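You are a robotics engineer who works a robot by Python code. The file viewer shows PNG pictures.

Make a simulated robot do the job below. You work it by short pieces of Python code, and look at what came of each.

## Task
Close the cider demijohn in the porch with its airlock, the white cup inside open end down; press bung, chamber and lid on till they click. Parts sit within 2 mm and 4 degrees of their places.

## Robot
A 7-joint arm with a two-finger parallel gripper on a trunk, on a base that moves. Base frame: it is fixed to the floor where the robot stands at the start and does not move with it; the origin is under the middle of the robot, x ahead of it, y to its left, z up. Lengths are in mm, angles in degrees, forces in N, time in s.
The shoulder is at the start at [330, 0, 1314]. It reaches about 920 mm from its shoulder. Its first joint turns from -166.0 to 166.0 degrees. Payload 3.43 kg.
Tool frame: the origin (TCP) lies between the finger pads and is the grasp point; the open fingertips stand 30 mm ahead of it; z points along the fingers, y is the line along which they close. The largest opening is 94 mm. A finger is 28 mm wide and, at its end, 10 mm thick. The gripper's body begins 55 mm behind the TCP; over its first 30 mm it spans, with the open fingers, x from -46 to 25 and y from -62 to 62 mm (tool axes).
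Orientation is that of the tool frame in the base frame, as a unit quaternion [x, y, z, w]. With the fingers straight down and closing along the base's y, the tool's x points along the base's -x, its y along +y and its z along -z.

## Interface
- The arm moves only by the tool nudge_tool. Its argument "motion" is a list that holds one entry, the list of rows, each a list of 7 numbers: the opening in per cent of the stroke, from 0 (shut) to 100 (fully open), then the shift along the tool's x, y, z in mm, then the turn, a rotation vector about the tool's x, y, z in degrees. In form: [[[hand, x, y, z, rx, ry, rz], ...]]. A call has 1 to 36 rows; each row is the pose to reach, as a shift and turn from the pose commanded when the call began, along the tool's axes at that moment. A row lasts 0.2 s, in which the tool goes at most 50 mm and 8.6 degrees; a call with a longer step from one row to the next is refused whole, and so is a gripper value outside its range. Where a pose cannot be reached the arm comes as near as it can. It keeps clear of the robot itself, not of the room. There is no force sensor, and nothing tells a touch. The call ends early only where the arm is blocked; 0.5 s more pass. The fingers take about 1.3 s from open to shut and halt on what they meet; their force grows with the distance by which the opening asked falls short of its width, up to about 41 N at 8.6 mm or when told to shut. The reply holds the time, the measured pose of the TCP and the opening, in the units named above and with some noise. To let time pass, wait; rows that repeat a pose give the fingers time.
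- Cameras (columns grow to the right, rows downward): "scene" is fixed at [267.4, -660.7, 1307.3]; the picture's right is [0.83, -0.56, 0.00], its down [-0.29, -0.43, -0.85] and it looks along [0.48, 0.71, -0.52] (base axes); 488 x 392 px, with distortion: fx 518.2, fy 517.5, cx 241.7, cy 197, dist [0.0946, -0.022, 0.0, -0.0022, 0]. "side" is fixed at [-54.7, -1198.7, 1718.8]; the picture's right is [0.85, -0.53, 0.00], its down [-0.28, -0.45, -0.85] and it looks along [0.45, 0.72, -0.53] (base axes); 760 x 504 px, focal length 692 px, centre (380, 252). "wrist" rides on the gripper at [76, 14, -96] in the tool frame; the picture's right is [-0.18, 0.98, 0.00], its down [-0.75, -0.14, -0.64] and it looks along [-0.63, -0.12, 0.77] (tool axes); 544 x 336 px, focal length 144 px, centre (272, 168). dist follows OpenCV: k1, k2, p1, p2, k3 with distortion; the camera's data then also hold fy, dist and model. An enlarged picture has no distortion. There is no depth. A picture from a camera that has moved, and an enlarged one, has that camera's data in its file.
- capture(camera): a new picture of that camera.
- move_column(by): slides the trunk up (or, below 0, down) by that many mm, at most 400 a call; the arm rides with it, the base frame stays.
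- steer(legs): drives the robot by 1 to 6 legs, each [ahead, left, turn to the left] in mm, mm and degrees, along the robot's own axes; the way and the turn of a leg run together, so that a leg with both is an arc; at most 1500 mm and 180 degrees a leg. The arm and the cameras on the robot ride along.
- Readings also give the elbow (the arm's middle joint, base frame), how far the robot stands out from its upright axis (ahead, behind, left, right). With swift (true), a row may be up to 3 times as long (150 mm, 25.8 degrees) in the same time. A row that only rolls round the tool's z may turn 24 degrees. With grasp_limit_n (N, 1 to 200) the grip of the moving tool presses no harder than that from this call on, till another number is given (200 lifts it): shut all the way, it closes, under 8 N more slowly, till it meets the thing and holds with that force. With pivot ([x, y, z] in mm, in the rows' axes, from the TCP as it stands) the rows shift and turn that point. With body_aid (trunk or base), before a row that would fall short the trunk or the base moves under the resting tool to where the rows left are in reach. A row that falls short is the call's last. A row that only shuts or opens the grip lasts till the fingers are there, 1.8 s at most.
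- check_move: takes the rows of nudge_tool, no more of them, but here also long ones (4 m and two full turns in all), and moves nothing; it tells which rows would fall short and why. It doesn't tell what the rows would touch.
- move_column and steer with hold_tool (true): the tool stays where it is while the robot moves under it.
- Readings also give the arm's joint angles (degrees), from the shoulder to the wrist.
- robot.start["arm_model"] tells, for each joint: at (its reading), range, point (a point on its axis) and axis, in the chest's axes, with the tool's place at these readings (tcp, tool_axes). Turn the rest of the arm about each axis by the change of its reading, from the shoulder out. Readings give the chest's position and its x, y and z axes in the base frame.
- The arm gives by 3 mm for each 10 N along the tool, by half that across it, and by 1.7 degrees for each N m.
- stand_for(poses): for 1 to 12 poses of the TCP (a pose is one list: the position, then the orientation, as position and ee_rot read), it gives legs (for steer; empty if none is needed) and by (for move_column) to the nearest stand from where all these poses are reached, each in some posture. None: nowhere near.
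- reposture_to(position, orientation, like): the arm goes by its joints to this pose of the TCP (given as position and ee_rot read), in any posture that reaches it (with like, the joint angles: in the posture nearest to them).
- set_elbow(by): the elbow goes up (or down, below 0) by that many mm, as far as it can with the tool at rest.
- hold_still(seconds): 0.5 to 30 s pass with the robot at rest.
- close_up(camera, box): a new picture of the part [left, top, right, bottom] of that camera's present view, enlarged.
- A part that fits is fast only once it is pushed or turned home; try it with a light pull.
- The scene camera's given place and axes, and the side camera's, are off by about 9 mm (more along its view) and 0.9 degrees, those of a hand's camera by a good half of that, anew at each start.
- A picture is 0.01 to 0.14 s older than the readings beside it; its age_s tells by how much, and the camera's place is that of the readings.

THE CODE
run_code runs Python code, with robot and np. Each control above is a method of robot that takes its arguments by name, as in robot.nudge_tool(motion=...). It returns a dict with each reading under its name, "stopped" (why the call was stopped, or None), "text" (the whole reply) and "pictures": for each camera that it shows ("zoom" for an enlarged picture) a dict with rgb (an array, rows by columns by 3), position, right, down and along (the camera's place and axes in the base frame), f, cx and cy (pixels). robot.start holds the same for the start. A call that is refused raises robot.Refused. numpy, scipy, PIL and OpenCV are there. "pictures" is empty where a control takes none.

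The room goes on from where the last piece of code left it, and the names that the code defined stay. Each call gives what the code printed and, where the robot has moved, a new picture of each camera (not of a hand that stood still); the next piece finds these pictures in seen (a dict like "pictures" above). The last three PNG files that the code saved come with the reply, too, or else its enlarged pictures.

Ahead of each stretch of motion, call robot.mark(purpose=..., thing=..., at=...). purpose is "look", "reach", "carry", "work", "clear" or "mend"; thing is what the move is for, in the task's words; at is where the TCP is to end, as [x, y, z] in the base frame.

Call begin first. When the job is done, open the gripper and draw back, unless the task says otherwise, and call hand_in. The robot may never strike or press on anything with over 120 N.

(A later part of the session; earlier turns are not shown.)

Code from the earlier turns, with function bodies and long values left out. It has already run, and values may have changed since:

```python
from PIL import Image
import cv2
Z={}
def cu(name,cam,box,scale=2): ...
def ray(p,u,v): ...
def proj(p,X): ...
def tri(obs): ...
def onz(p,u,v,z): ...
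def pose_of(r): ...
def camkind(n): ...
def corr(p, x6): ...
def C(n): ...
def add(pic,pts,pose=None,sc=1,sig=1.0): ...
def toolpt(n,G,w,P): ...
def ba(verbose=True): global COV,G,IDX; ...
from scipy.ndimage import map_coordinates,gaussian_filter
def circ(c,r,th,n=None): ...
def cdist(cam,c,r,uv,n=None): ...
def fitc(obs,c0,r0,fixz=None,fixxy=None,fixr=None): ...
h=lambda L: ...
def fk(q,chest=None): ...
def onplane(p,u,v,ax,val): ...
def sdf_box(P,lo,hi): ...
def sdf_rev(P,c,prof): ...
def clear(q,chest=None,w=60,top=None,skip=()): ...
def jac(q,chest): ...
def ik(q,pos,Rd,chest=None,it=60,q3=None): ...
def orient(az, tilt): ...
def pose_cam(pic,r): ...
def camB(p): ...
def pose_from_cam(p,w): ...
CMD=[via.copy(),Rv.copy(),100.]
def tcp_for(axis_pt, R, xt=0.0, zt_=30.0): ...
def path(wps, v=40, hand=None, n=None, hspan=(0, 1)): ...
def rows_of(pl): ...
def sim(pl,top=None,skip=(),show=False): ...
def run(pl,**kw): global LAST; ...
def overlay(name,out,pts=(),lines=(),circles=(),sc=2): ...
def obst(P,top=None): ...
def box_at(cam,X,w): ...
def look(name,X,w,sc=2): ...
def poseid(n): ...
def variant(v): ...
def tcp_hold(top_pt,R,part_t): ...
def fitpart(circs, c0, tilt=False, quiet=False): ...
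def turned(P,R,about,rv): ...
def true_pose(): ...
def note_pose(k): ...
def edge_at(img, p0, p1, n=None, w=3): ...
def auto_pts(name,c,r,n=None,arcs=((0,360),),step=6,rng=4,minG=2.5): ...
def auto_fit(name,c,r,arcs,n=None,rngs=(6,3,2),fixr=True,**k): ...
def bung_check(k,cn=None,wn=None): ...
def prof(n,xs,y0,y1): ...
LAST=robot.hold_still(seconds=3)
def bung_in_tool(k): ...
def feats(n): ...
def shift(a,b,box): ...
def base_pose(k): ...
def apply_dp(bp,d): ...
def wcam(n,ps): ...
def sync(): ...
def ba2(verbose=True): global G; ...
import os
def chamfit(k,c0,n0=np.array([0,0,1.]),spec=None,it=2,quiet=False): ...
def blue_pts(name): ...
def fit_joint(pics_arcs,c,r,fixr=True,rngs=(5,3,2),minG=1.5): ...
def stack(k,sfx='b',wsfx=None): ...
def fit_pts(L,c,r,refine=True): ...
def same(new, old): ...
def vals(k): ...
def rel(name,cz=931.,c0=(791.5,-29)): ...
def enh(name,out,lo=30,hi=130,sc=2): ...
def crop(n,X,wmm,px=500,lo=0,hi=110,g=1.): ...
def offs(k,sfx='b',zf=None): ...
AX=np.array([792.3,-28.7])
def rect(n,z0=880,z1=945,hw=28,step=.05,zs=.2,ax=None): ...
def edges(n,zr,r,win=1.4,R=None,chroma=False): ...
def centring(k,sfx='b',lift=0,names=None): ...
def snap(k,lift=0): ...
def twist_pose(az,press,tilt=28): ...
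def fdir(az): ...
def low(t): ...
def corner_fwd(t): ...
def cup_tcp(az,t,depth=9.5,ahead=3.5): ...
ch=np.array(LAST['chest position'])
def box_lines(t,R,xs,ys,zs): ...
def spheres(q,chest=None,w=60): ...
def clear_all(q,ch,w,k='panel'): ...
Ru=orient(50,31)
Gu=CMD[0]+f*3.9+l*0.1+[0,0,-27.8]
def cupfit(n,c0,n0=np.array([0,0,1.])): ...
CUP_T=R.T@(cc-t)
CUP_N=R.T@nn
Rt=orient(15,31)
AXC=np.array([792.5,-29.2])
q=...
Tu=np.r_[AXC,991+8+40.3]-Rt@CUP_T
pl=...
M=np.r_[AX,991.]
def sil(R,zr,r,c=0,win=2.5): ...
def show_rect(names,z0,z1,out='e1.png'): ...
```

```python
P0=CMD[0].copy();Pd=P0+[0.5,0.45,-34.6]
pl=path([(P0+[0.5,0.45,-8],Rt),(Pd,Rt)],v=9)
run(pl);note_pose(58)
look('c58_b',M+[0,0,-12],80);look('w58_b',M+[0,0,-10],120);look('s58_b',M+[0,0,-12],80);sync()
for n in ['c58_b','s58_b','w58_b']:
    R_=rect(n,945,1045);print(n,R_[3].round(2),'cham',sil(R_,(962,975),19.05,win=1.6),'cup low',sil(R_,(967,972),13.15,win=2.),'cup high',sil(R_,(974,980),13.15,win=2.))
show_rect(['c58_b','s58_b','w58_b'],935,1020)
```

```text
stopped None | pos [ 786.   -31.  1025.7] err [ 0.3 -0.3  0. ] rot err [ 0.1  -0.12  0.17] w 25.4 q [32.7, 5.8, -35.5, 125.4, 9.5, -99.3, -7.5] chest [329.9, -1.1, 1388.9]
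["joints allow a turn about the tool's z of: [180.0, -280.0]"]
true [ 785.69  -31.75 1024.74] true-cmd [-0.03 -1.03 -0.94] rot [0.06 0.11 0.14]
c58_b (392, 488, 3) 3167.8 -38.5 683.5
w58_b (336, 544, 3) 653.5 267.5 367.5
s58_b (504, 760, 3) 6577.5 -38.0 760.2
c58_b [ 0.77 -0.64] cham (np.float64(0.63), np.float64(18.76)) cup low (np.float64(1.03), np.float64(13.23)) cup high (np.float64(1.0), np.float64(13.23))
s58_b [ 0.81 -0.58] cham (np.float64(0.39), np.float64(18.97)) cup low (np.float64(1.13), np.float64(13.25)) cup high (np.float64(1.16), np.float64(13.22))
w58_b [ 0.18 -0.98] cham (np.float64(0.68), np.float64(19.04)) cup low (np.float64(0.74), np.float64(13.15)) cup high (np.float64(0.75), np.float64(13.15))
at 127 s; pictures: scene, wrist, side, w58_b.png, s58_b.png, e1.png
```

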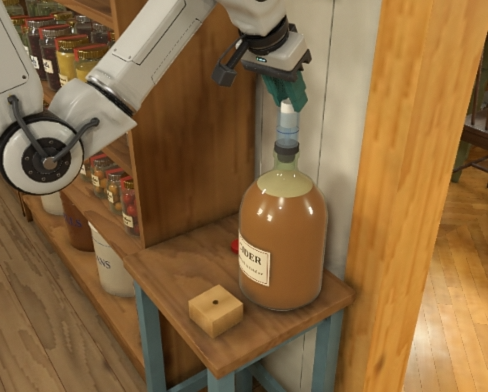

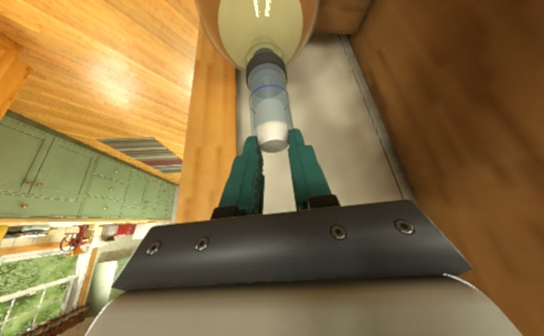

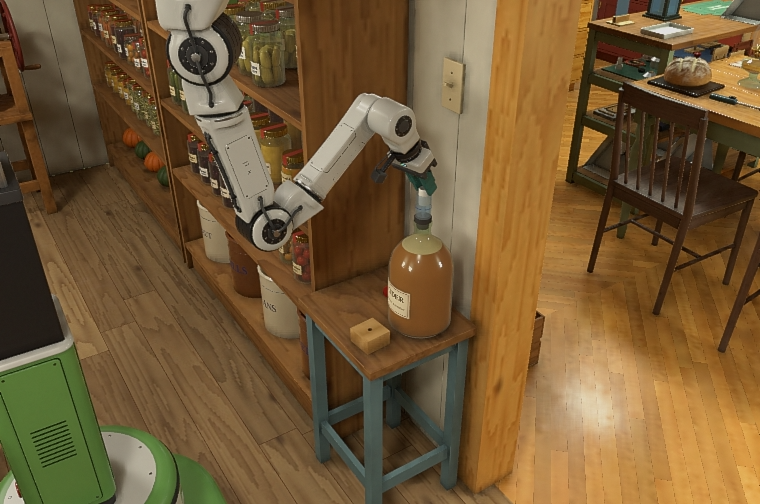

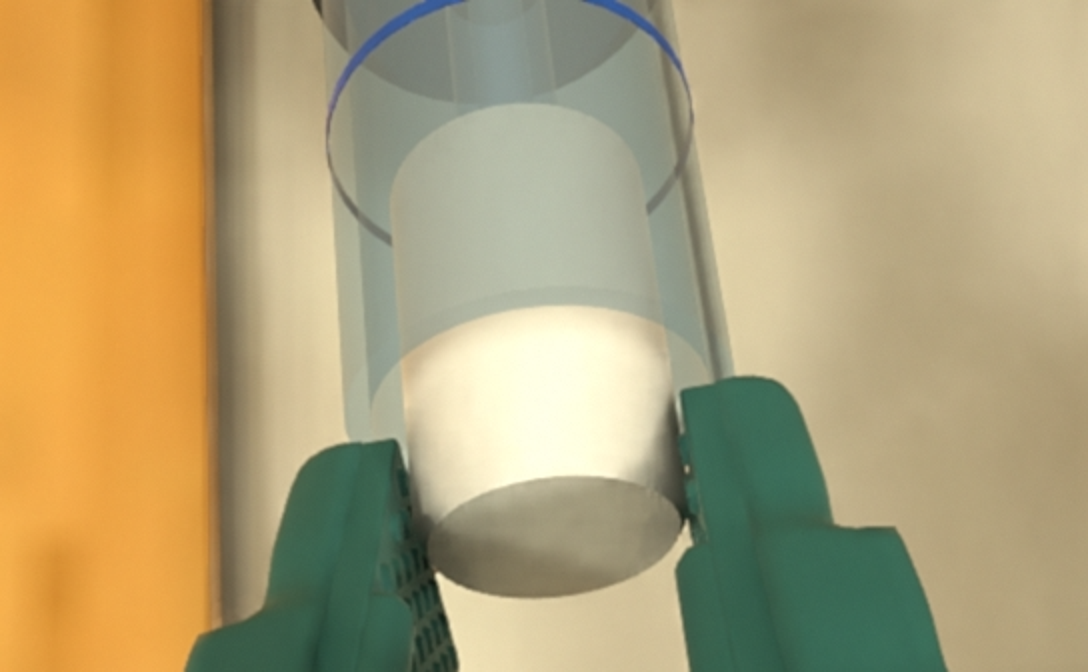

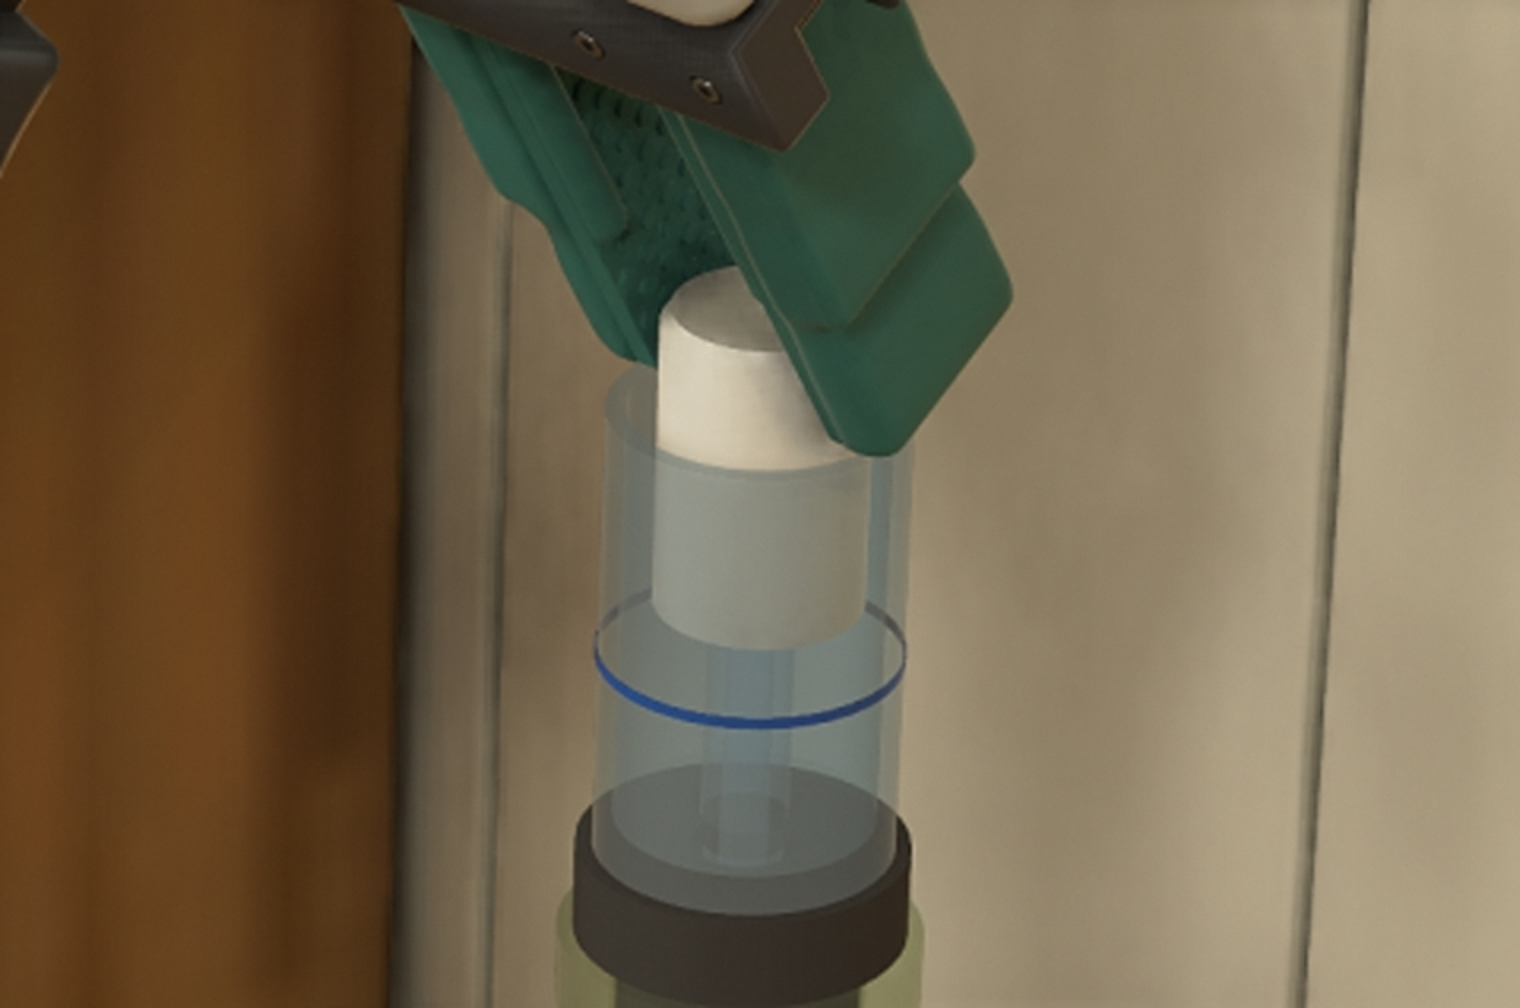

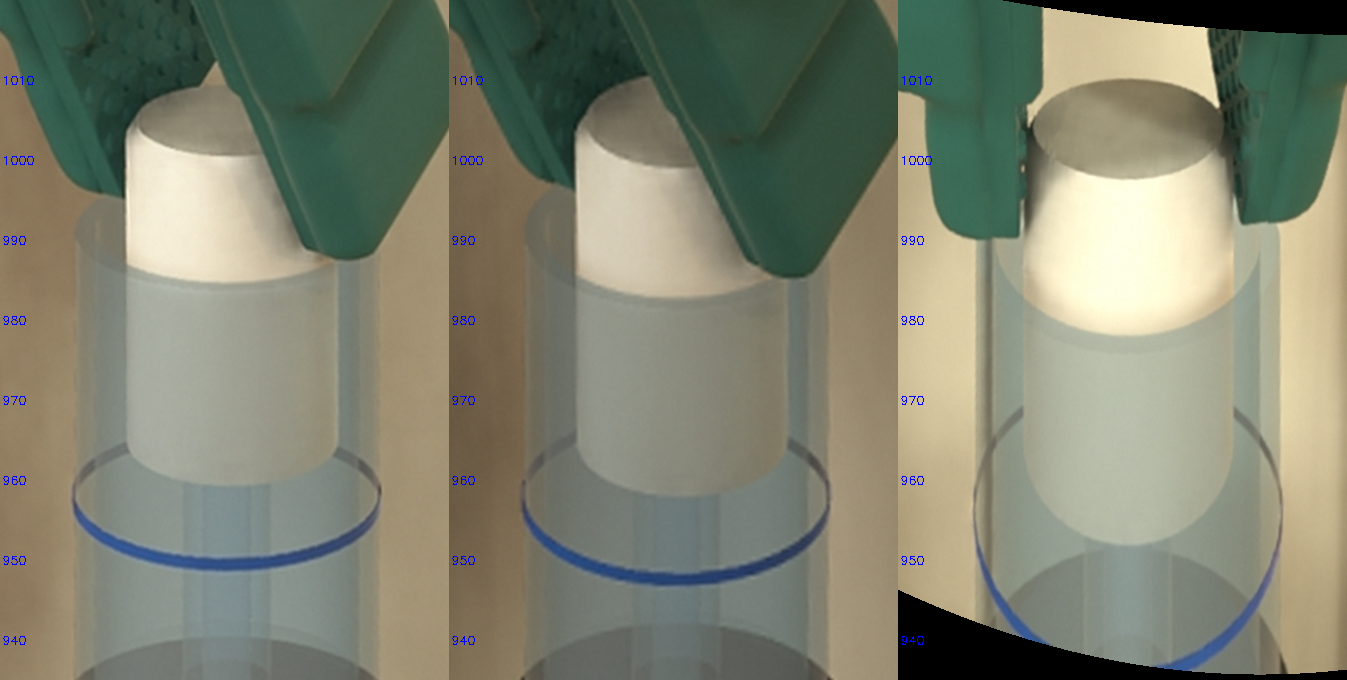

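```python
def cup_off(k,zc=(967,978),zch=(962,975),wz=None):
    A=[];b=[]
    for n in [f'c{k}_b',f's{k}_b',f'w{k}_b']:
        if n not in Z: continue
        R_=rect(n,925,1020);a=sil(R_,zch,19.05,win=1.6);c_=sil(R_,zc,13.15,c=a[0],win=2.2)
        if n[0]=='c': a=(0.3,19.05)
        print(n,'cham',a,'cup',c_,'off',round(c_[0]-a[0],2));A.append(R_[3]);b.append(c_[0]-a[0])
    xy=np.linalg.lstsq(np.array(A),np.array(b),rcond=None)[0];print('cup - chamber',xy.round(2));return xy
run([(CMD[0]+[-0.9,-0.1,-0.3],Rt,0.)]);note_pose(59)
look('c59_b',M+[0,0,-12],80);look('w59_b',M+[0,0,-10],120);look('s59_b',M+[0,0,-12],80);sync()
for n in 'cws': os.remove(n+'59_b.png')
cup_off(59);show_rect(['c59_b','s59_b','w59_b'],935,1020)
```

```text
stopped None | pos [ 785.7  -31.3 1025.5] err [ 0.9 -0.5  0.1] rot err [ 0.1  -0.12  0.17] w 25.4 q [32.8, 5.6, -35.4, 125.5, 9.4, -99.3, -7.7] chest [329.9, -1.1, 1388.9]
["joints allow a turn about the tool's z of: [180.0, -280.0]"]
true [ 783.49  -30.06 1024.8 ] true-cmd [-1.33  0.76 -0.58] rot [ 0.06 -0.02  0.13]
c59_b (392, 488, 3) 3167.8 -38.5 683.5
w59_b (336, 544, 3) 653.5 276.5 362.9
s59_b (504, 760, 3) 6577.5 -38.0 760.2
c59_b cham (0.3, 19.05) cup (np.float64(0.27), np.float64(13.25)) off -0.03
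s59_b cham (np.float64(0.4), np.float64(18.98)) cup (np.float64(0.35), np.float64(13.24)) off -0.05
w59_b cham (np.float64(-0.19), np.float64(19.03)) cup (np.float64(-0.17), np.float64(13.28)) off 0.02
cup - chamber [-0.08 -0.03]
at 128 s; pictures: scene, wrist, side, e1.png
```

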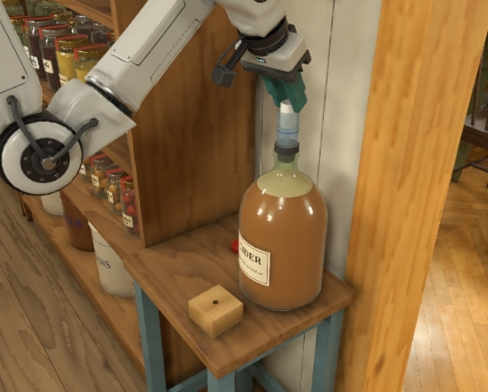

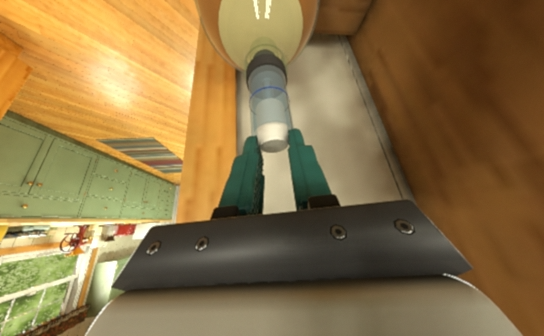

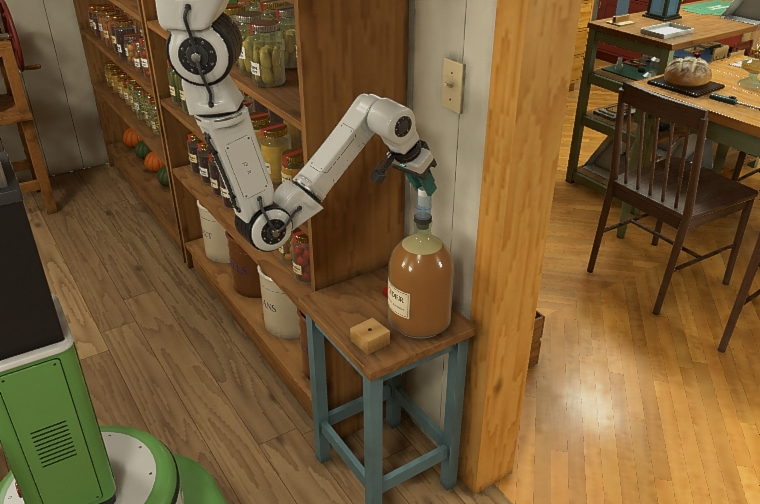

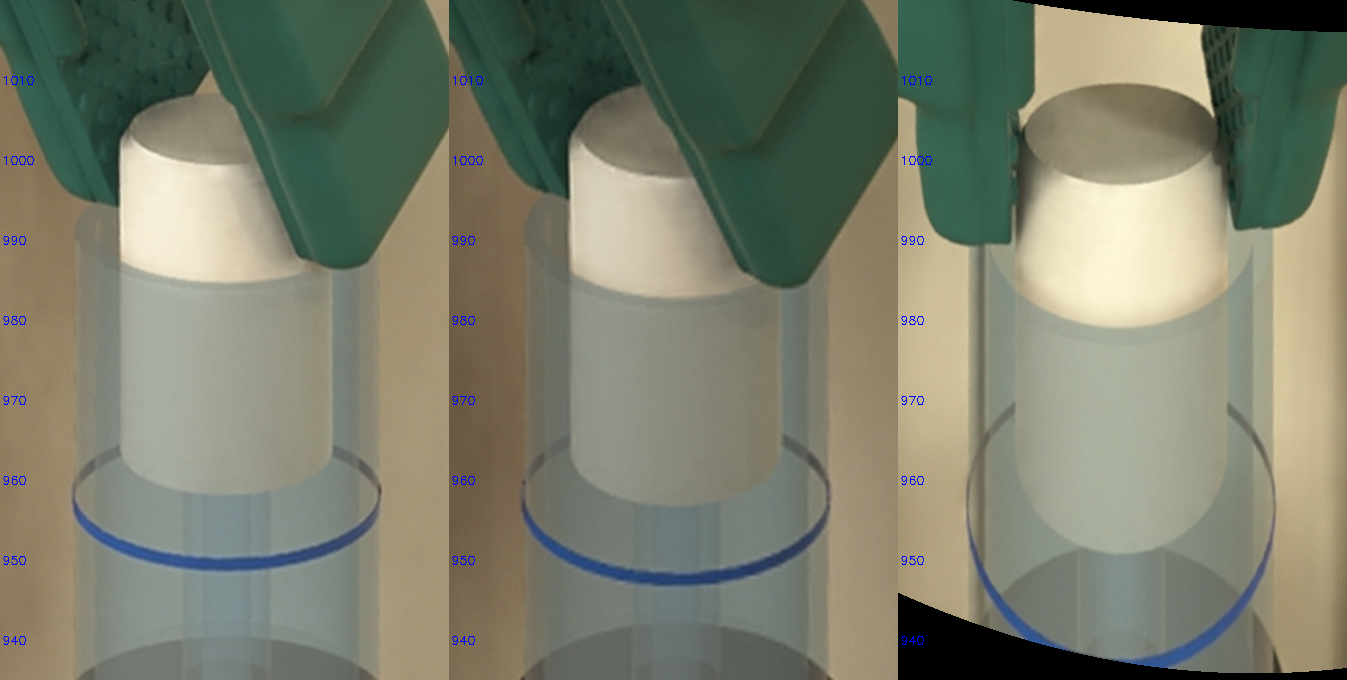

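```python
robot.mark(purpose='clear',thing='white cup',at=CMD[0].round(1).tolist())
run([(CMD[0],Rt,44.)]);note_pose(60)
look('c60_b',M+[0,0,-30],80);look('w60_b',M+[0,0,-28],120);look('s60_b',M+[0,0,-30],80);sync()
os.remove('s60_b.png')
cup_off(60,zc=(944,952));cup_off(60,zc=(968,975));show_rect(['c60_b','s60_b','w60_b'],915,1005)
```

```text
stopped None | pos [ 785.9  -31.4 1025.1] err [ 1.1 -0.6 -0.3] rot err [-0.05 -0.02  0.25] w 41.5 q [32.8, 5.6, -35.4, 125.4, 9.4, -99.2, -7.7] chest [329.9, -1.1, 1388.9]
["joints allow a turn about the tool's z of: [180.0, -280.0]"]
true [ 783.69  -30.19 1024.39] true-cmd [-1.13  0.63 -1.  ] rot [ 0.06 -0.01  0.12]
c60_b (392, 488, 3) 3167.8 -32.5 622.8
w60_b (336, 544, 3) 653.5 285.6 430.9
s60_b (504, 760, 3) 6577.5 -28.5 693.8
c60_b cham (0.3, 19.05) cup (np.float64(0.45), np.float64(13.29)) off 0.15
s60_b cham (np.float64(0.4), np.float64(18.95)) cup (np.float64(0.53), np.float64(13.22)) off 0.13
w60_b cham (np.float64(-0.17), np.float64(19.02)) cup (np.float64(0.13), np.float64(13.28)) off 0.3
cup - chamber [-0.07 -0.32]
c60_b cham (0.3, 19.05) cup (np.float64(0.46), np.float64(13.24)) off 0.16
s60_b cham (np.float64(0.4), np.float64(18.95)) cup (np.float64(0.58), np.float64(13.22)) off 0.18
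w60_b cham (np.float64(-0.17), np.float64(19.02)) cup (np.float64(0.11), np.float64(13.25)) off 0.28
cup - chamber [-0.   -0.28]
at 128 s; pictures: scene, wrist, side, c60_b.png, w60_b.png, e1.png
```

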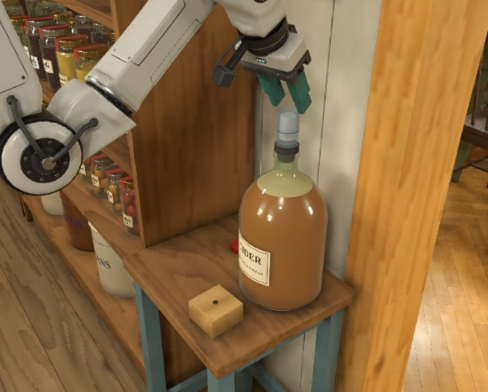

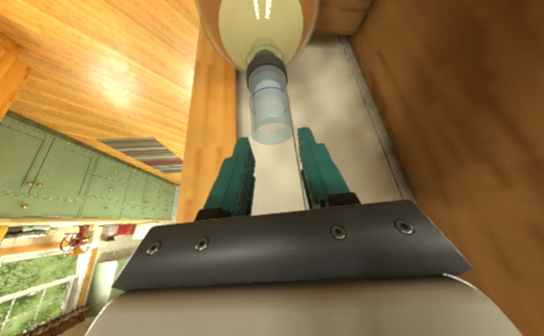

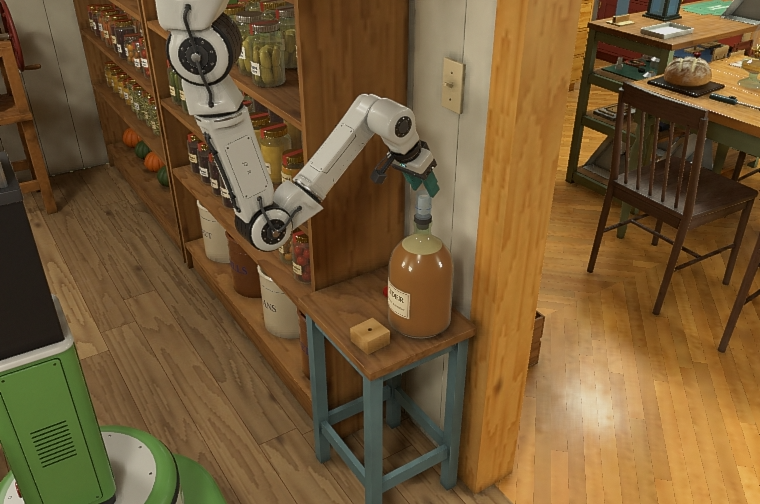

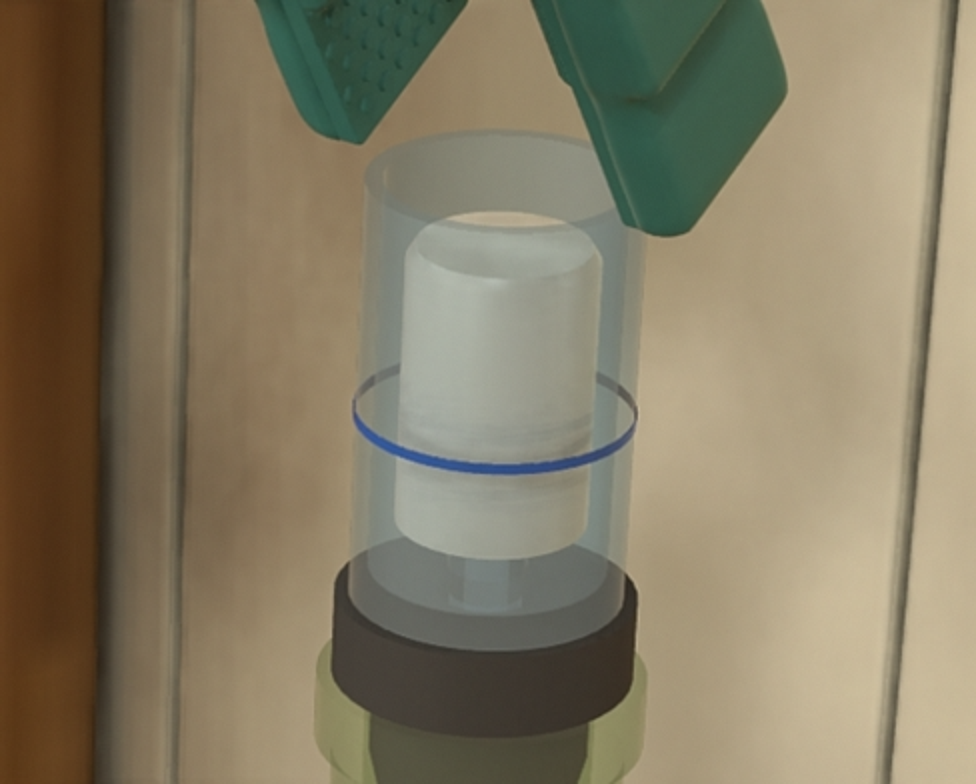

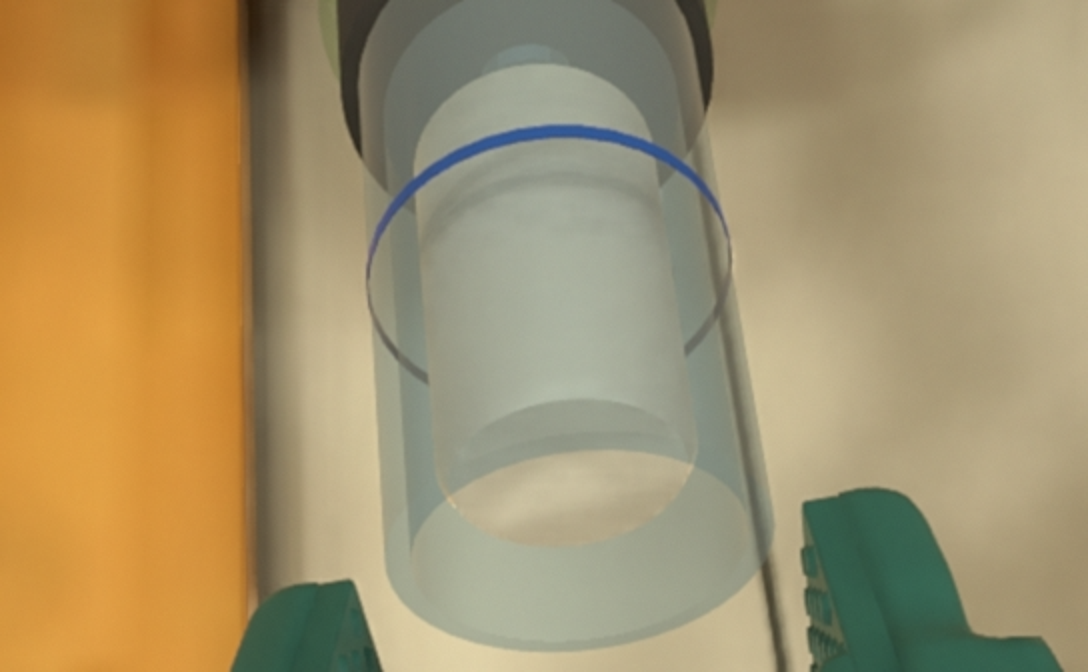

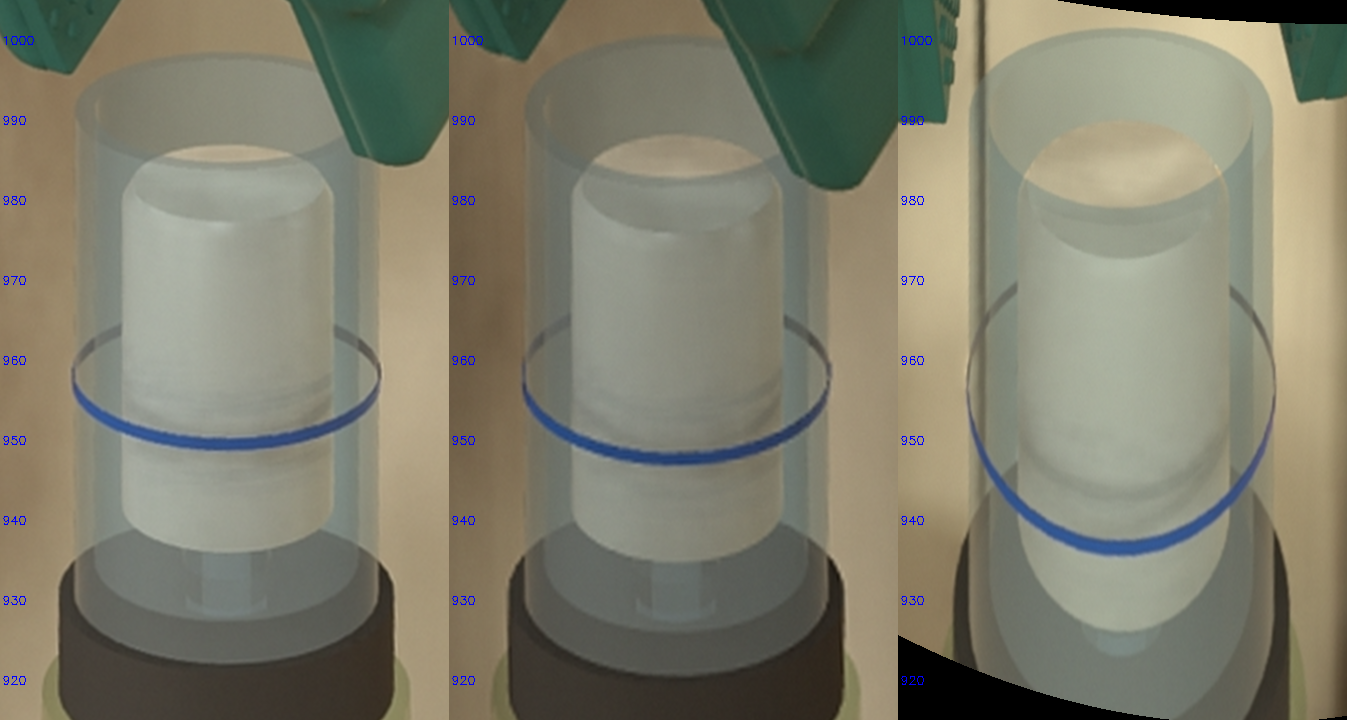

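```python
look('c60_lid',[795,117,626],50);look('s60_lid',[795,117,626],60)
print(fit_joint([('w3_lid',[(110,250)]),('w56_lid',[(100,260)]),('c60_lid',[(200,265)]),('w41_c',[(110,250)])],[800,117,630.4],22.3,False,rngs=(10,6,3,2)))
print(fit_joint([('w3_lid',[(-70,70)]),('c60_lid',[(-85,-25)]),('w41_c',[(-70,70)])],[800,117,619.3],22.7,False,rngs=(10,6,3,2),minG=1.))
LID=np.array([800,117,630.3])
def lid_tcp(az,t,gap=1.2,ahead=2.5): return np.r_[LID[:2],619.3]-fdir(az)*(corner_fwd(t)+ahead)+[0,0,low(t)+gap]
res_=[]
for az in (-10,0,10,15,20,25,30,40):
    for t in (15,20,25,30):
        for q3 in (-40,-60):
            q,e=ik([7,20,-50,49,10,-35,0],lid_tcp(az,t),orient(az,t),ch,q3=q3)
            a=clear_all(q,ch,58);b=clear_all(q,ch,58,'demi');m=min([45]+list(a.values())+list(b.values()))
            res_.append((m,az,t,q.round(),round(e,1),a,b))
for r_ in sorted(res_,key=lambda x:-x[0])[:16]: print(r_)
```

```text
c60_lid (392, 488, 3) 5057.3 260.4 -282.5
s60_lid (504, 760, 3) 8769.9 253.3 -248.3
(array([799.14, 116.48, 630.44]), np.float64(22.81), [22, 26, 11, 24], 0.61)
(array([797.11, 116.  , 621.21]), np.float64(22.56), [14, 5, 24], 0.15)
(16, -10, 30, array([ -4.,  15., -40.,  39., -26., -35.,  74.]), np.float64(0.0), {'fore': 25, 'wrist': 24}, {'flange': 38, 'fing': 16, 'body': 16, 'motor': 32})
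(16, -10, 30, array([  6.,  17., -60.,  40., -21., -37.,  80.]), np.float64(0.0), {'fore': 31, 'wrist': 33}, {'flange': 38, 'fing': 16, 'body': 16, 'motor': 32})
(14, -10, 25, array([  6.,  19., -60.,  41., -10., -40.,  71.]), np.float64(0.0), {'fore': 24, 'wrist': 21}, {'flange': 32, 'fing': 16, 'body': 14, 'motor': 31})
(13, -10, 25, array([ -5.,  17., -40.,  40., -15., -39.,  66.]), np.float64(0.0), {'fore': 18, 'wrist': 13}, {'flange': 32, 'fing': 16, 'body': 14, 'motor': 31})
(12, -10, 20, array([  4.,  21., -60.,  41.,   0., -43.,  65.]), np.float64(0.0), {'fore': 20, 'wrist': 15}, {'wrist': 43, 'flange': 27, 'fing': 16, 'body': 12, 'motor': 31})
(12, 0, 15, array([  5.,  24., -60.,  40.,  12., -44.,  47.]), np.float64(0.0), {'fore': 24, 'wrist': 17}, {'wrist': 28, 'flange': 18, 'fing': 16, 'body': 12, 'motor': 34})
(12, 0, 20, array([ -3.,  18., -40.,  42.,  -3., -41.,  45.]), np.float64(0.0), {'fore': 22, 'wrist': 15}, {'wrist': 33, 'flange': 20, 'fing': 16, 'body': 12, 'motor': 32})
(12, 0, 20, array([  8.,  20., -60.,  43.,   2., -41.,  51.]), np.float64(0.0), {'fore': 28, 'wrist': 22}, {'wrist': 33, 'flange': 20, 'fing': 16, 'body': 12, 'motor': 32})
(12, 0, 25, array([ -1.,  15., -40.,  43., -12., -36.,  50.]), np.float64(0.0), {'fore': 27, 'wrist': 21}, {'wrist': 39, 'flange': 23, 'fing': 16, 'body': 12, 'motor': 31})
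(12, 0, 25, array([ 10.,  17., -60.,  44.,  -7., -37.,  57.]), np.float64(0.0), {'fore': 33, 'wrist': 29}, {'wrist': 39, 'flange': 23, 'fing': 16, 'body': 12, 'motor': 31})
(12, 0, 30, array([ -1.,  13., -40.,  42., -22., -31.,  58.]), np.float64(0.0), {'fore': 35, 'wrist': 31}, {'flange': 27, 'fing': 16, 'body': 12, 'motor': 32})
(12, 0, 30, array([ 11.,  15., -60.,  43., -19., -32.,  64.]), np.float64(0.0), {'fore': 42, 'wrist': 40}, {'flange': 27, 'fing': 16, 'body': 12, 'motor': 32})
(11, -10, 15, array([  2.,  24., -60.,  38.,  10., -45.,  59.]), np.float64(0.0), {'fore': 18, 'wrist': 12}, {'wrist': 36, 'flange': 23, 'fing': 16, 'body': 11, 'motor': 31})
(11, 0, 15, array([ -5.,  22., -40.,  38.,   5., -44.,  41.]), np.float64(0.0), {'fore': 18, 'wrist': 11}, {'wrist': 28, 'flange': 18, 'fing': 16, 'body': 12, 'motor': 34})
(9, 10, 20, array([ -0.,  17., -40.,  44.,   2., -40.,  30.]), np.float64(0.0), {'fore': 30, 'wrist': 22}, {'wrist': 23, 'flange': 13, 'fing': 13, 'body': 9, 'motor': 34})
(9, 10, 20, array([ 10.,  19., -60.,  45.,   6., -39.,  37.]), np.float64(0.0), {'fore': 35, 'wrist': 28}, {'wrist': 23, 'flange': 13, 'fing': 13, 'body': 9, 'motor': 34})
at 128 s; pictures: c60_lid.png, s60_lid.png
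```

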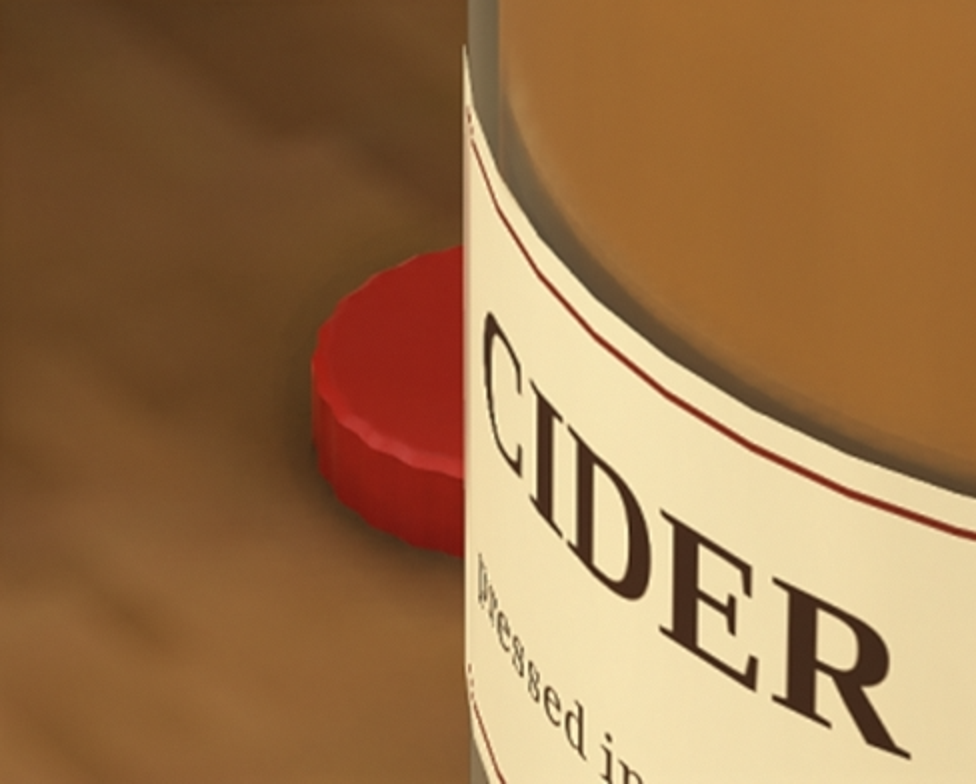

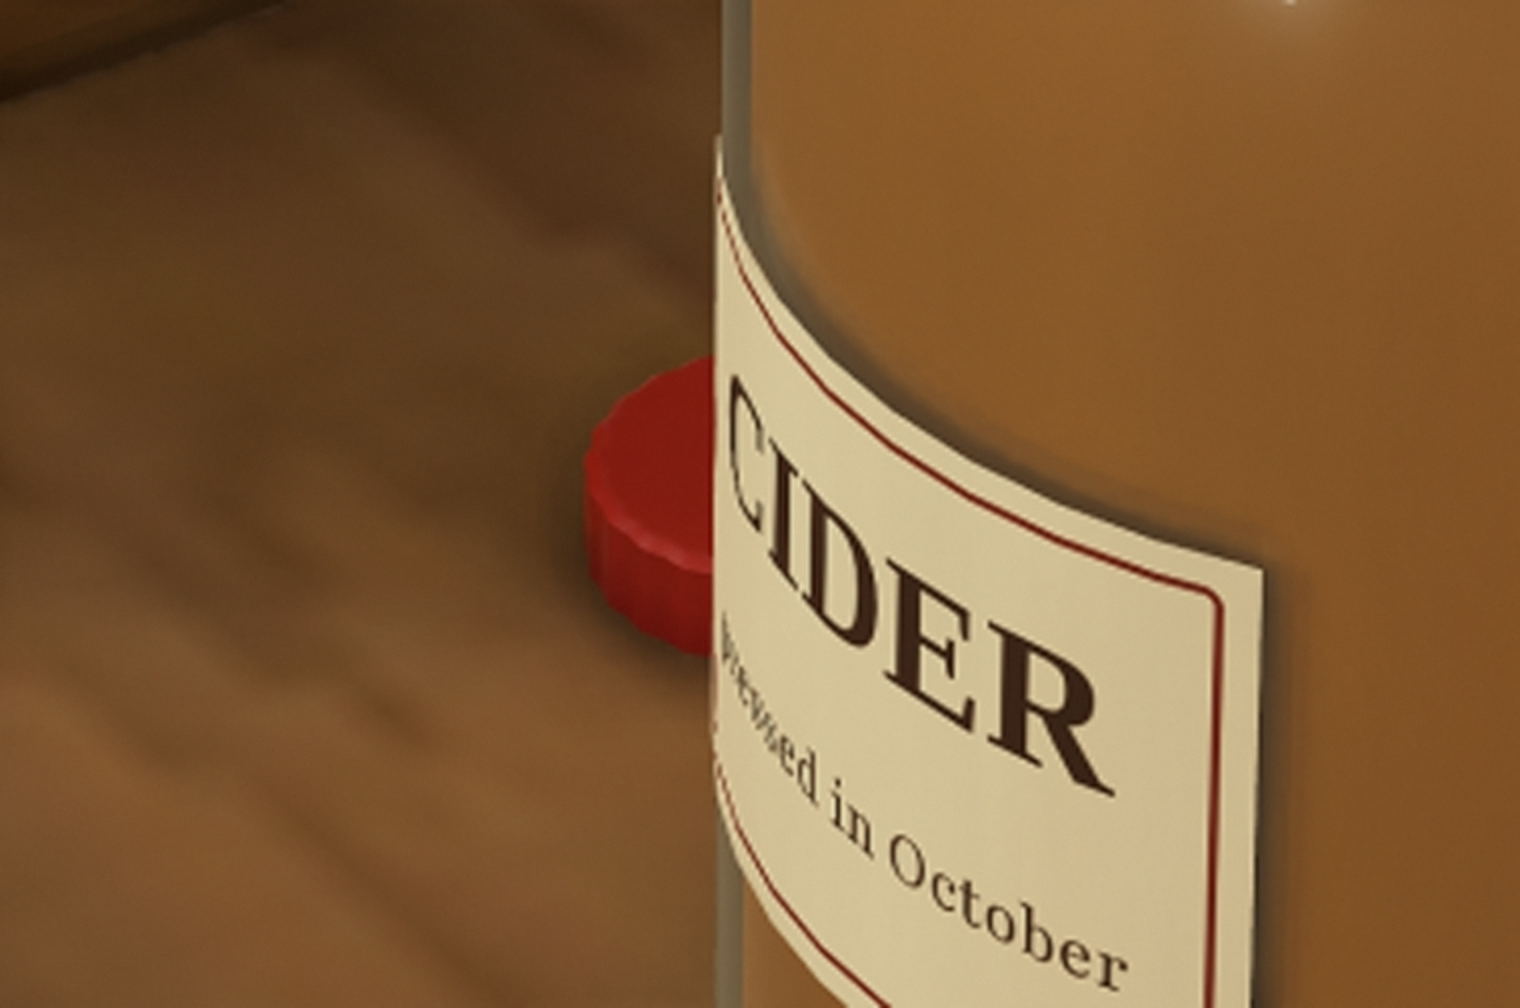

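```python
LID=np.array([799.5,116.6,630.3]);AZL,TL=-5,26
Rl=orient(AZL,TL);Gl=lid_tcp(AZL,TL);preL=Gl+[-4,2.5,27];print(Gl)
plL=path([(np.array([778,-20,1044.]),Rt),(np.array([762,62,1022.]),orient(10,30)),(np.array([768,116,880.]),orient(0,28)),(np.array([785,121,750.]),Rl),(preL,Rl)],v=36,hand=63,hspan=(.15,.6))
sim(plL,skip=('cham','table'),show=True)
q=np.array(LAST['joint angles'])
for p,R_,h_ in plL+[(Gl,Rl,63)]:
    q,e=ik(q,p,R_,ch);print(p.round(),'panel',clear_all(q,ch,h_*.94),'demi',clear_all(q,ch,h_*.94,'demi'))
print(q.round())
```

```text
[796.44 116.87 653.6 ]
0 [ 782.  -27. 1035.] [  32.    6.  -36.  127.    9. -101.   -6.] 0.0
1 [ 775.  -10. 1043.] [  30.    6.  -37.  129.    7. -102.   -3.] 0.0
2 [ 766.   29. 1035.] [  27.    4.  -41.  129.    1. -101.    3.] 0.0
3 [ 762.   62. 1022.] [ 24.   2. -43. 127.  -3. -99.   9.] 0.0
4 [ 762.   80. 1001.] [ 22.   1. -45. 123.  -7. -95.  13.] 0.0
5 [764.  96. 967.] [ 21.  -0. -46. 118. -10. -90.  17.] 0.0
6 [765. 108. 927.] [ 20.  -1. -47. 111. -12. -84.  22.] 0.0
7 [767. 115. 888.] [ 20.  -2. -47. 104. -14. -78.  27.] 0.0
8 [770. 118. 853.] [ 19.  -1. -48.  98. -14. -73.  30.] 0.0
9 [775. 120. 817.] [ 19.   0. -48.  90. -15. -68.  35.] 0.0
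10 [781. 121. 781.] [ 18.   3. -49.  82. -15. -62.  40.] 0.0
11 [786. 121. 745.] [ 16.   6. -50.  73. -14. -57.  46.] 0.0
12 [790. 120. 709.] [ 14.   9. -52.  63. -14. -50.  51.] 0.0
13 [792. 120. 688.] [ 11.  12. -53.  56. -14. -46.  56.] 0.0
14 [792. 119. 681.] [ 10.  13. -53.  53. -13. -44.  57.] 0.0
15 rows; end q [ 10.  13. -53.  53. -13. -44.  57.] {'panel': (-3, 'wrist', 10), 'wall': (108, 'fing', 14), 'demi': (15, 'body', 14)}
every row is in reach
[ 782.  -27. 1035.] panel {} demi {'fing': 30}
[ 775.  -10. 1043.] panel {} demi {'fing': 37}
[ 766.   29. 1035.] panel {} demi {'fing': 31}
[ 762.   62. 1022.] panel {} demi {'fing': 40}
[ 762.   80. 1001.] panel {} demi {}
[764.  96. 967.] panel {'fore': 37, 'wrist': 29} demi {}
[765. 108. 927.] panel {'fore': 21, 'wrist': 14} demi {}
[767. 115. 888.] panel {'fore': 12, 'wrist': 4} demi {}
[770. 118. 853.] panel {'fore': 8, 'wrist': 0} demi {'fing': 36}
[775. 120. 817.] panel {'fore': 6, 'wrist': -2} demi {'fing': 24}
[781. 121. 781.] panel {'fore': 5, 'wrist': -3} demi {'fing': 19, 'body': 34}
[786. 121. 745.] panel {'fore': 7, 'wrist': -1} demi {'fing': 19, 'body': 21, 'motor': 41}
[790. 120. 709.] panel {'fore': 12, 'wrist': 5} demi {'flange': 38, 'fing': 18, 'body': 17, 'motor': 34}
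[792. 120. 688.] panel {'fore': 17, 'wrist': 10} demi {'flange': 33, 'fing': 18, 'body': 16, 'motor': 33}
[792. 119. 681.] panel {'fore': 19, 'wrist': 13} demi {'flange': 32, 'fing': 18, 'body': 15, 'motor': 33}
[796. 117. 654.] panel {'fore': 29, 'wrist': 25} demi {'flange': 28, 'fing': 15, 'body': 13, 'motor': 31}
[  5.  17. -54.  42. -13. -37.  64.]
at 128 s; pictures: scene, wrist, side
```

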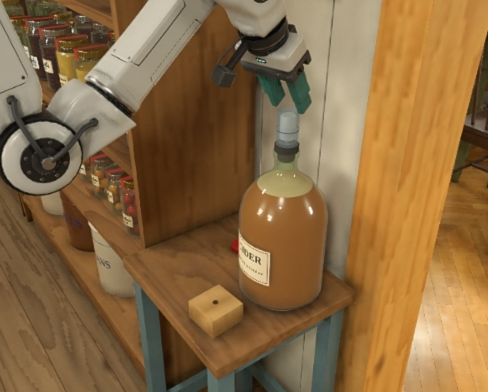

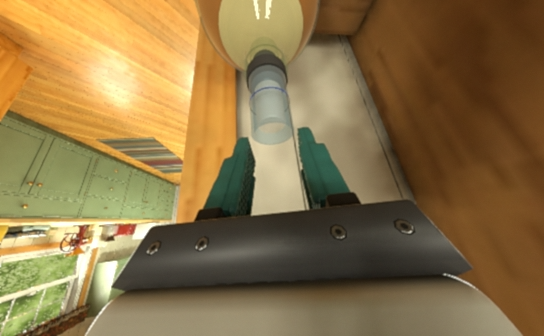

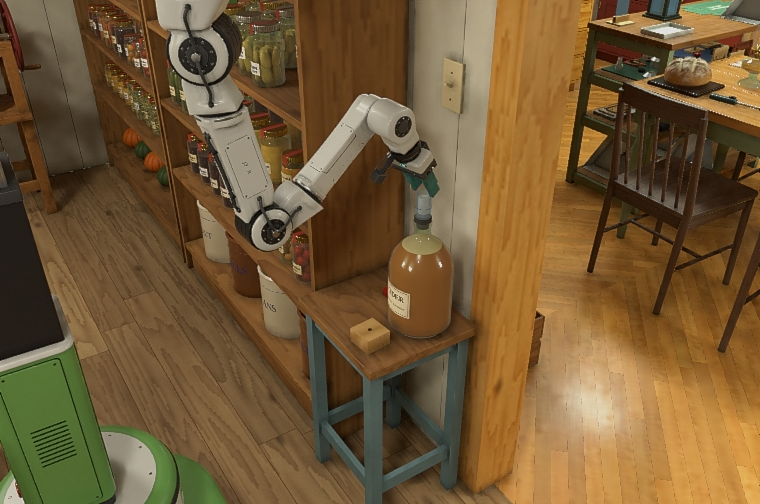

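```python
def best_at(z,q0,xs,ys,azs,ts):
    out=[]
    for x in xs:
        for y in ys:
            for az in azs:
                for t in ts:
                    q,e=ik(q0,np.array([x,y,z],float),orient(az,t),ch,q3=q0[2])
                    n,P,r=spheres(q,ch,59);o=obst(P);out.append((round(min((o['panel']-r).min(),(o['demi']-r).min()),1),x,y,az,t,round((o['panel']-r).min()),round((o['demi']-r).min())))
    return sorted(out,reverse=True)[:5]
print(654,best_at(654,[5,17,-52,42,-13,-37,64],[796.4],[116.8],(-8,-4,0,4),(22,26,30)))
print(681,best_at(681,[10,13,-52,53,-13,-44,57],[780,790],[117,121,125],(-4,0,4,8),(26,30)))
print(720,best_at(720,[14,9,-51,63,-14,-50,51],[760,780],[117,123,129],(0,5,10,15),(26,30)))
print(780,best_at(780,[18,3,-49,82,-15,-62,40],[745,765],[110,118,126],(5,10,15,20,25),(26,30)))
print(860,best_at(860,[19,-1,-48,98,-14,-73,30],[745,765],[95,105,115],(10,15,20,25),(26,30)))
```

```text
654 [(np.float64(14.2), 796.4, 116.8, -8, 30, 31, 14), (np.float64(13.2), 796.4, 116.8, -8, 26, 21, 13), (np.float64(12.9), 796.4, 116.8, -4, 30, 34, 13), (np.float64(12.4), 796.4, 116.8, -8, 22, 15, 12), (np.float64(12.3), 796.4, 116.8, -4, 26, 24, 12)]
681 [(np.float64(20.1), 780, 125, 8, 30, 22, 20), (np.float64(19.7), 790, 125, 4, 30, 20, 20), (np.float64(19.0), 780, 125, 4, 30, 19, 21), (np.float64(18.7), 790, 125, 8, 30, 23, 19), (np.float64(18.3), 790, 125, 8, 26, 18, 19)]
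720 [(np.float64(21.2), 760, 123, 15, 30, 23, 21), (np.float64(19.9), 760, 123, 15, 26, 20, 21), (np.float64(19.3), 780, 129, 15, 30, 19, 23), (np.float64(17.8), 780, 123, 10, 30, 18, 18), (np.float64(17.7), 760, 129, 15, 30, 18, 27)]
780 [(np.float64(30.6), 745, 126, 25, 30, 32, 31), (np.float64(27.9), 745, 126, 25, 26, 28, 31), (np.float64(25.4), 765, 126, 20, 30, 26, 25), (np.float64(24.7), 745, 126, 20, 30, 25, 32), (np.float64(24.5), 765, 126, 25, 26, 29, 25)]
860 [(np.float64(40.3), 745, 115, 25, 30, 43, 40), (np.float64(38.3), 745, 115, 25, 26, 38, 41), (np.float64(36.4), 765, 115, 25, 26, 39, 36), (np.float64(36.3), 765, 115, 25, 30, 44, 36), (np.float64(35.6), 765, 115, 20, 30, 36, 36)]
at 128 s; pictures: none, as the robot has not moved
```

```python
AZL,TL=0,29
Rl=orient(AZL,TL);Gl=lid_tcp(AZL,TL);preL=np.array([789,121,680.]);RpreL=orient(3,TL);print(Gl)
WL=[(np.array([754,114,875.]),orient(22,30)),(np.array([757,124,782.]),orient(21,30)),(np.array([771,124.5,720.]),orient(13,30))]
plL=path([(np.array([778,-20,1044.]),Rt),(np.array([759,60,1018.]),orient(19,30))]+WL+[(preL,RpreL)],v=34,hand=63,hspan=(.15,.6))
sim(plL,skip=('cham','table'))
q=np.array(LAST['joint angles'])
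for p,R_,h_ in plL+[(Gl,Rl,63)]:
    q,e=ik(q,p,R_,ch);print(p.round(),'panel',clear_all(q,ch,h_*.94),'demi',clear_all(q,ch,h_*.94,'demi'))
print(q.round())
```

```text
[794.7  116.6  653.53]
16 rows; end q [ 13.  10. -53.  55. -15. -38.  48.] {'panel': (19, 'wrist', 13), 'wall': (113, 'fing', 15), 'demi': (16, 'body', 15)}
every row is in reach
[ 782.  -27. 1035.] panel {} demi {'fing': 29}
[ 775.  -12. 1043.] panel {} demi {'fing': 37}
[ 766.   23. 1035.] panel {} demi {'fing': 29}
[ 760.   56. 1021.] panel {} demi {'fing': 34}
[ 757.   73. 1002.] panel {} demi {'fing': 44}
[756.  88. 973.] panel {} demi {}
[755. 100. 937.] panel {} demi {}
[754. 109. 900.] panel {'wrist': 44} demi {}
[754. 115. 866.] panel {'wrist': 38} demi {'fing': 42}
[755. 120. 832.] panel {'fore': 40, 'wrist': 33} demi {'fing': 31}
[756. 123. 798.] panel {'fore': 36, 'wrist': 29} demi {'fing': 26, 'body': 36}
[759. 124. 765.] panel {'fore': 33, 'wrist': 26} demi {'fing': 26, 'body': 28}
[768. 124. 731.] panel {'fore': 28, 'wrist': 21} demi {'flange': 41, 'fing': 25, 'body': 21, 'motor': 44}
[778. 124. 701.] panel {'fore': 26, 'wrist': 18} demi {'flange': 33, 'fing': 23, 'body': 19, 'motor': 39}
[786. 122. 685.] panel {'fore': 27, 'wrist': 20} demi {'flange': 30, 'fing': 21, 'body': 17, 'motor': 36}
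[789. 121. 680.] panel {'fore': 28, 'wrist': 21} demi {'flange': 30, 'fing': 20, 'body': 16, 'motor': 36}
[795. 117. 654.] panel {'fore': 38, 'wrist': 34} demi {'flange': 26, 'fing': 15, 'body': 12, 'motor': 31}
[  8.  14. -54.  43. -17. -33.  60.]
at 128 s; pictures: scene, wrist, side
```

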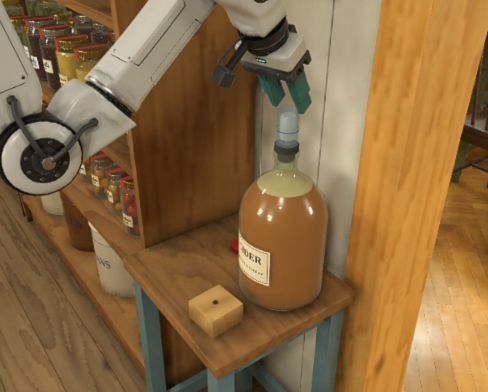

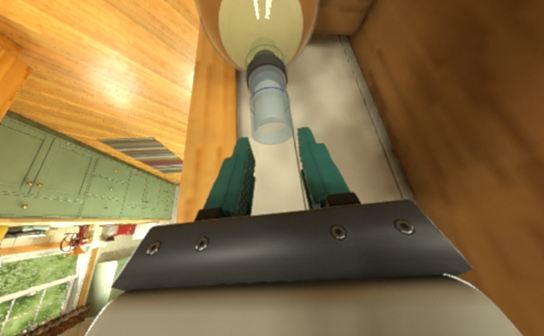

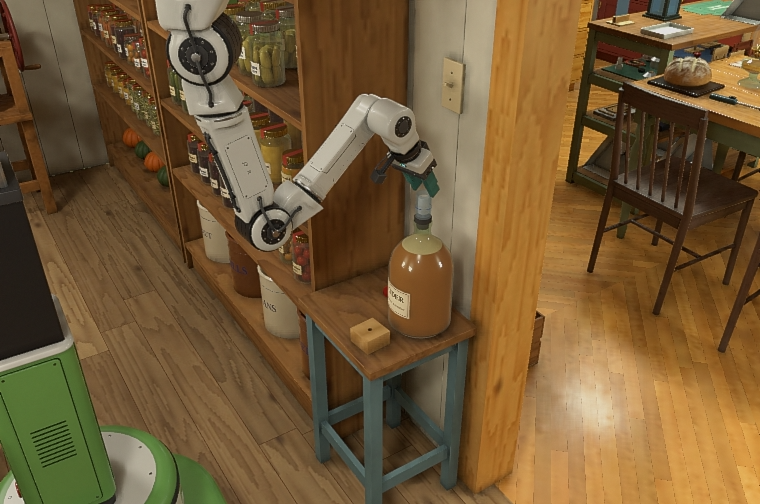

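```python
robot.mark(purpose='reach',thing='lid',at=Gl.round(1).tolist())
run(plL,grasp_limit_n=200);note_pose(61)
look('w61_b',LID,130);look('c61_b',LID+[-20,0,50],130);sync()
```

```text
stopped None | pos [789.9 121.3 681.8] err [0.9 0.3 1.8] rot err [ 0.09 -0.07 -0.14] w 58.8 q [14.4, 9.5, -53.4, 55.5, -15.5, -38.5, 47.6] chest [329.9, -1.0, 1388.6]
["joints allow a turn about the tool's z of: [130.0, -290.0]"]
true [787.65 121.48 680.82] true-cmd [-1.35  0.48  0.82] rot [ 0.07 -0.02 -0.09]
w61_b (336, 544, 3) 598.0 296.9 352.6
c61_b (392, 488, 3) 1949.0 272.6 79.5
at 132 s; pictures: scene, wrist, side, w61_b.png, c61_b.png
```

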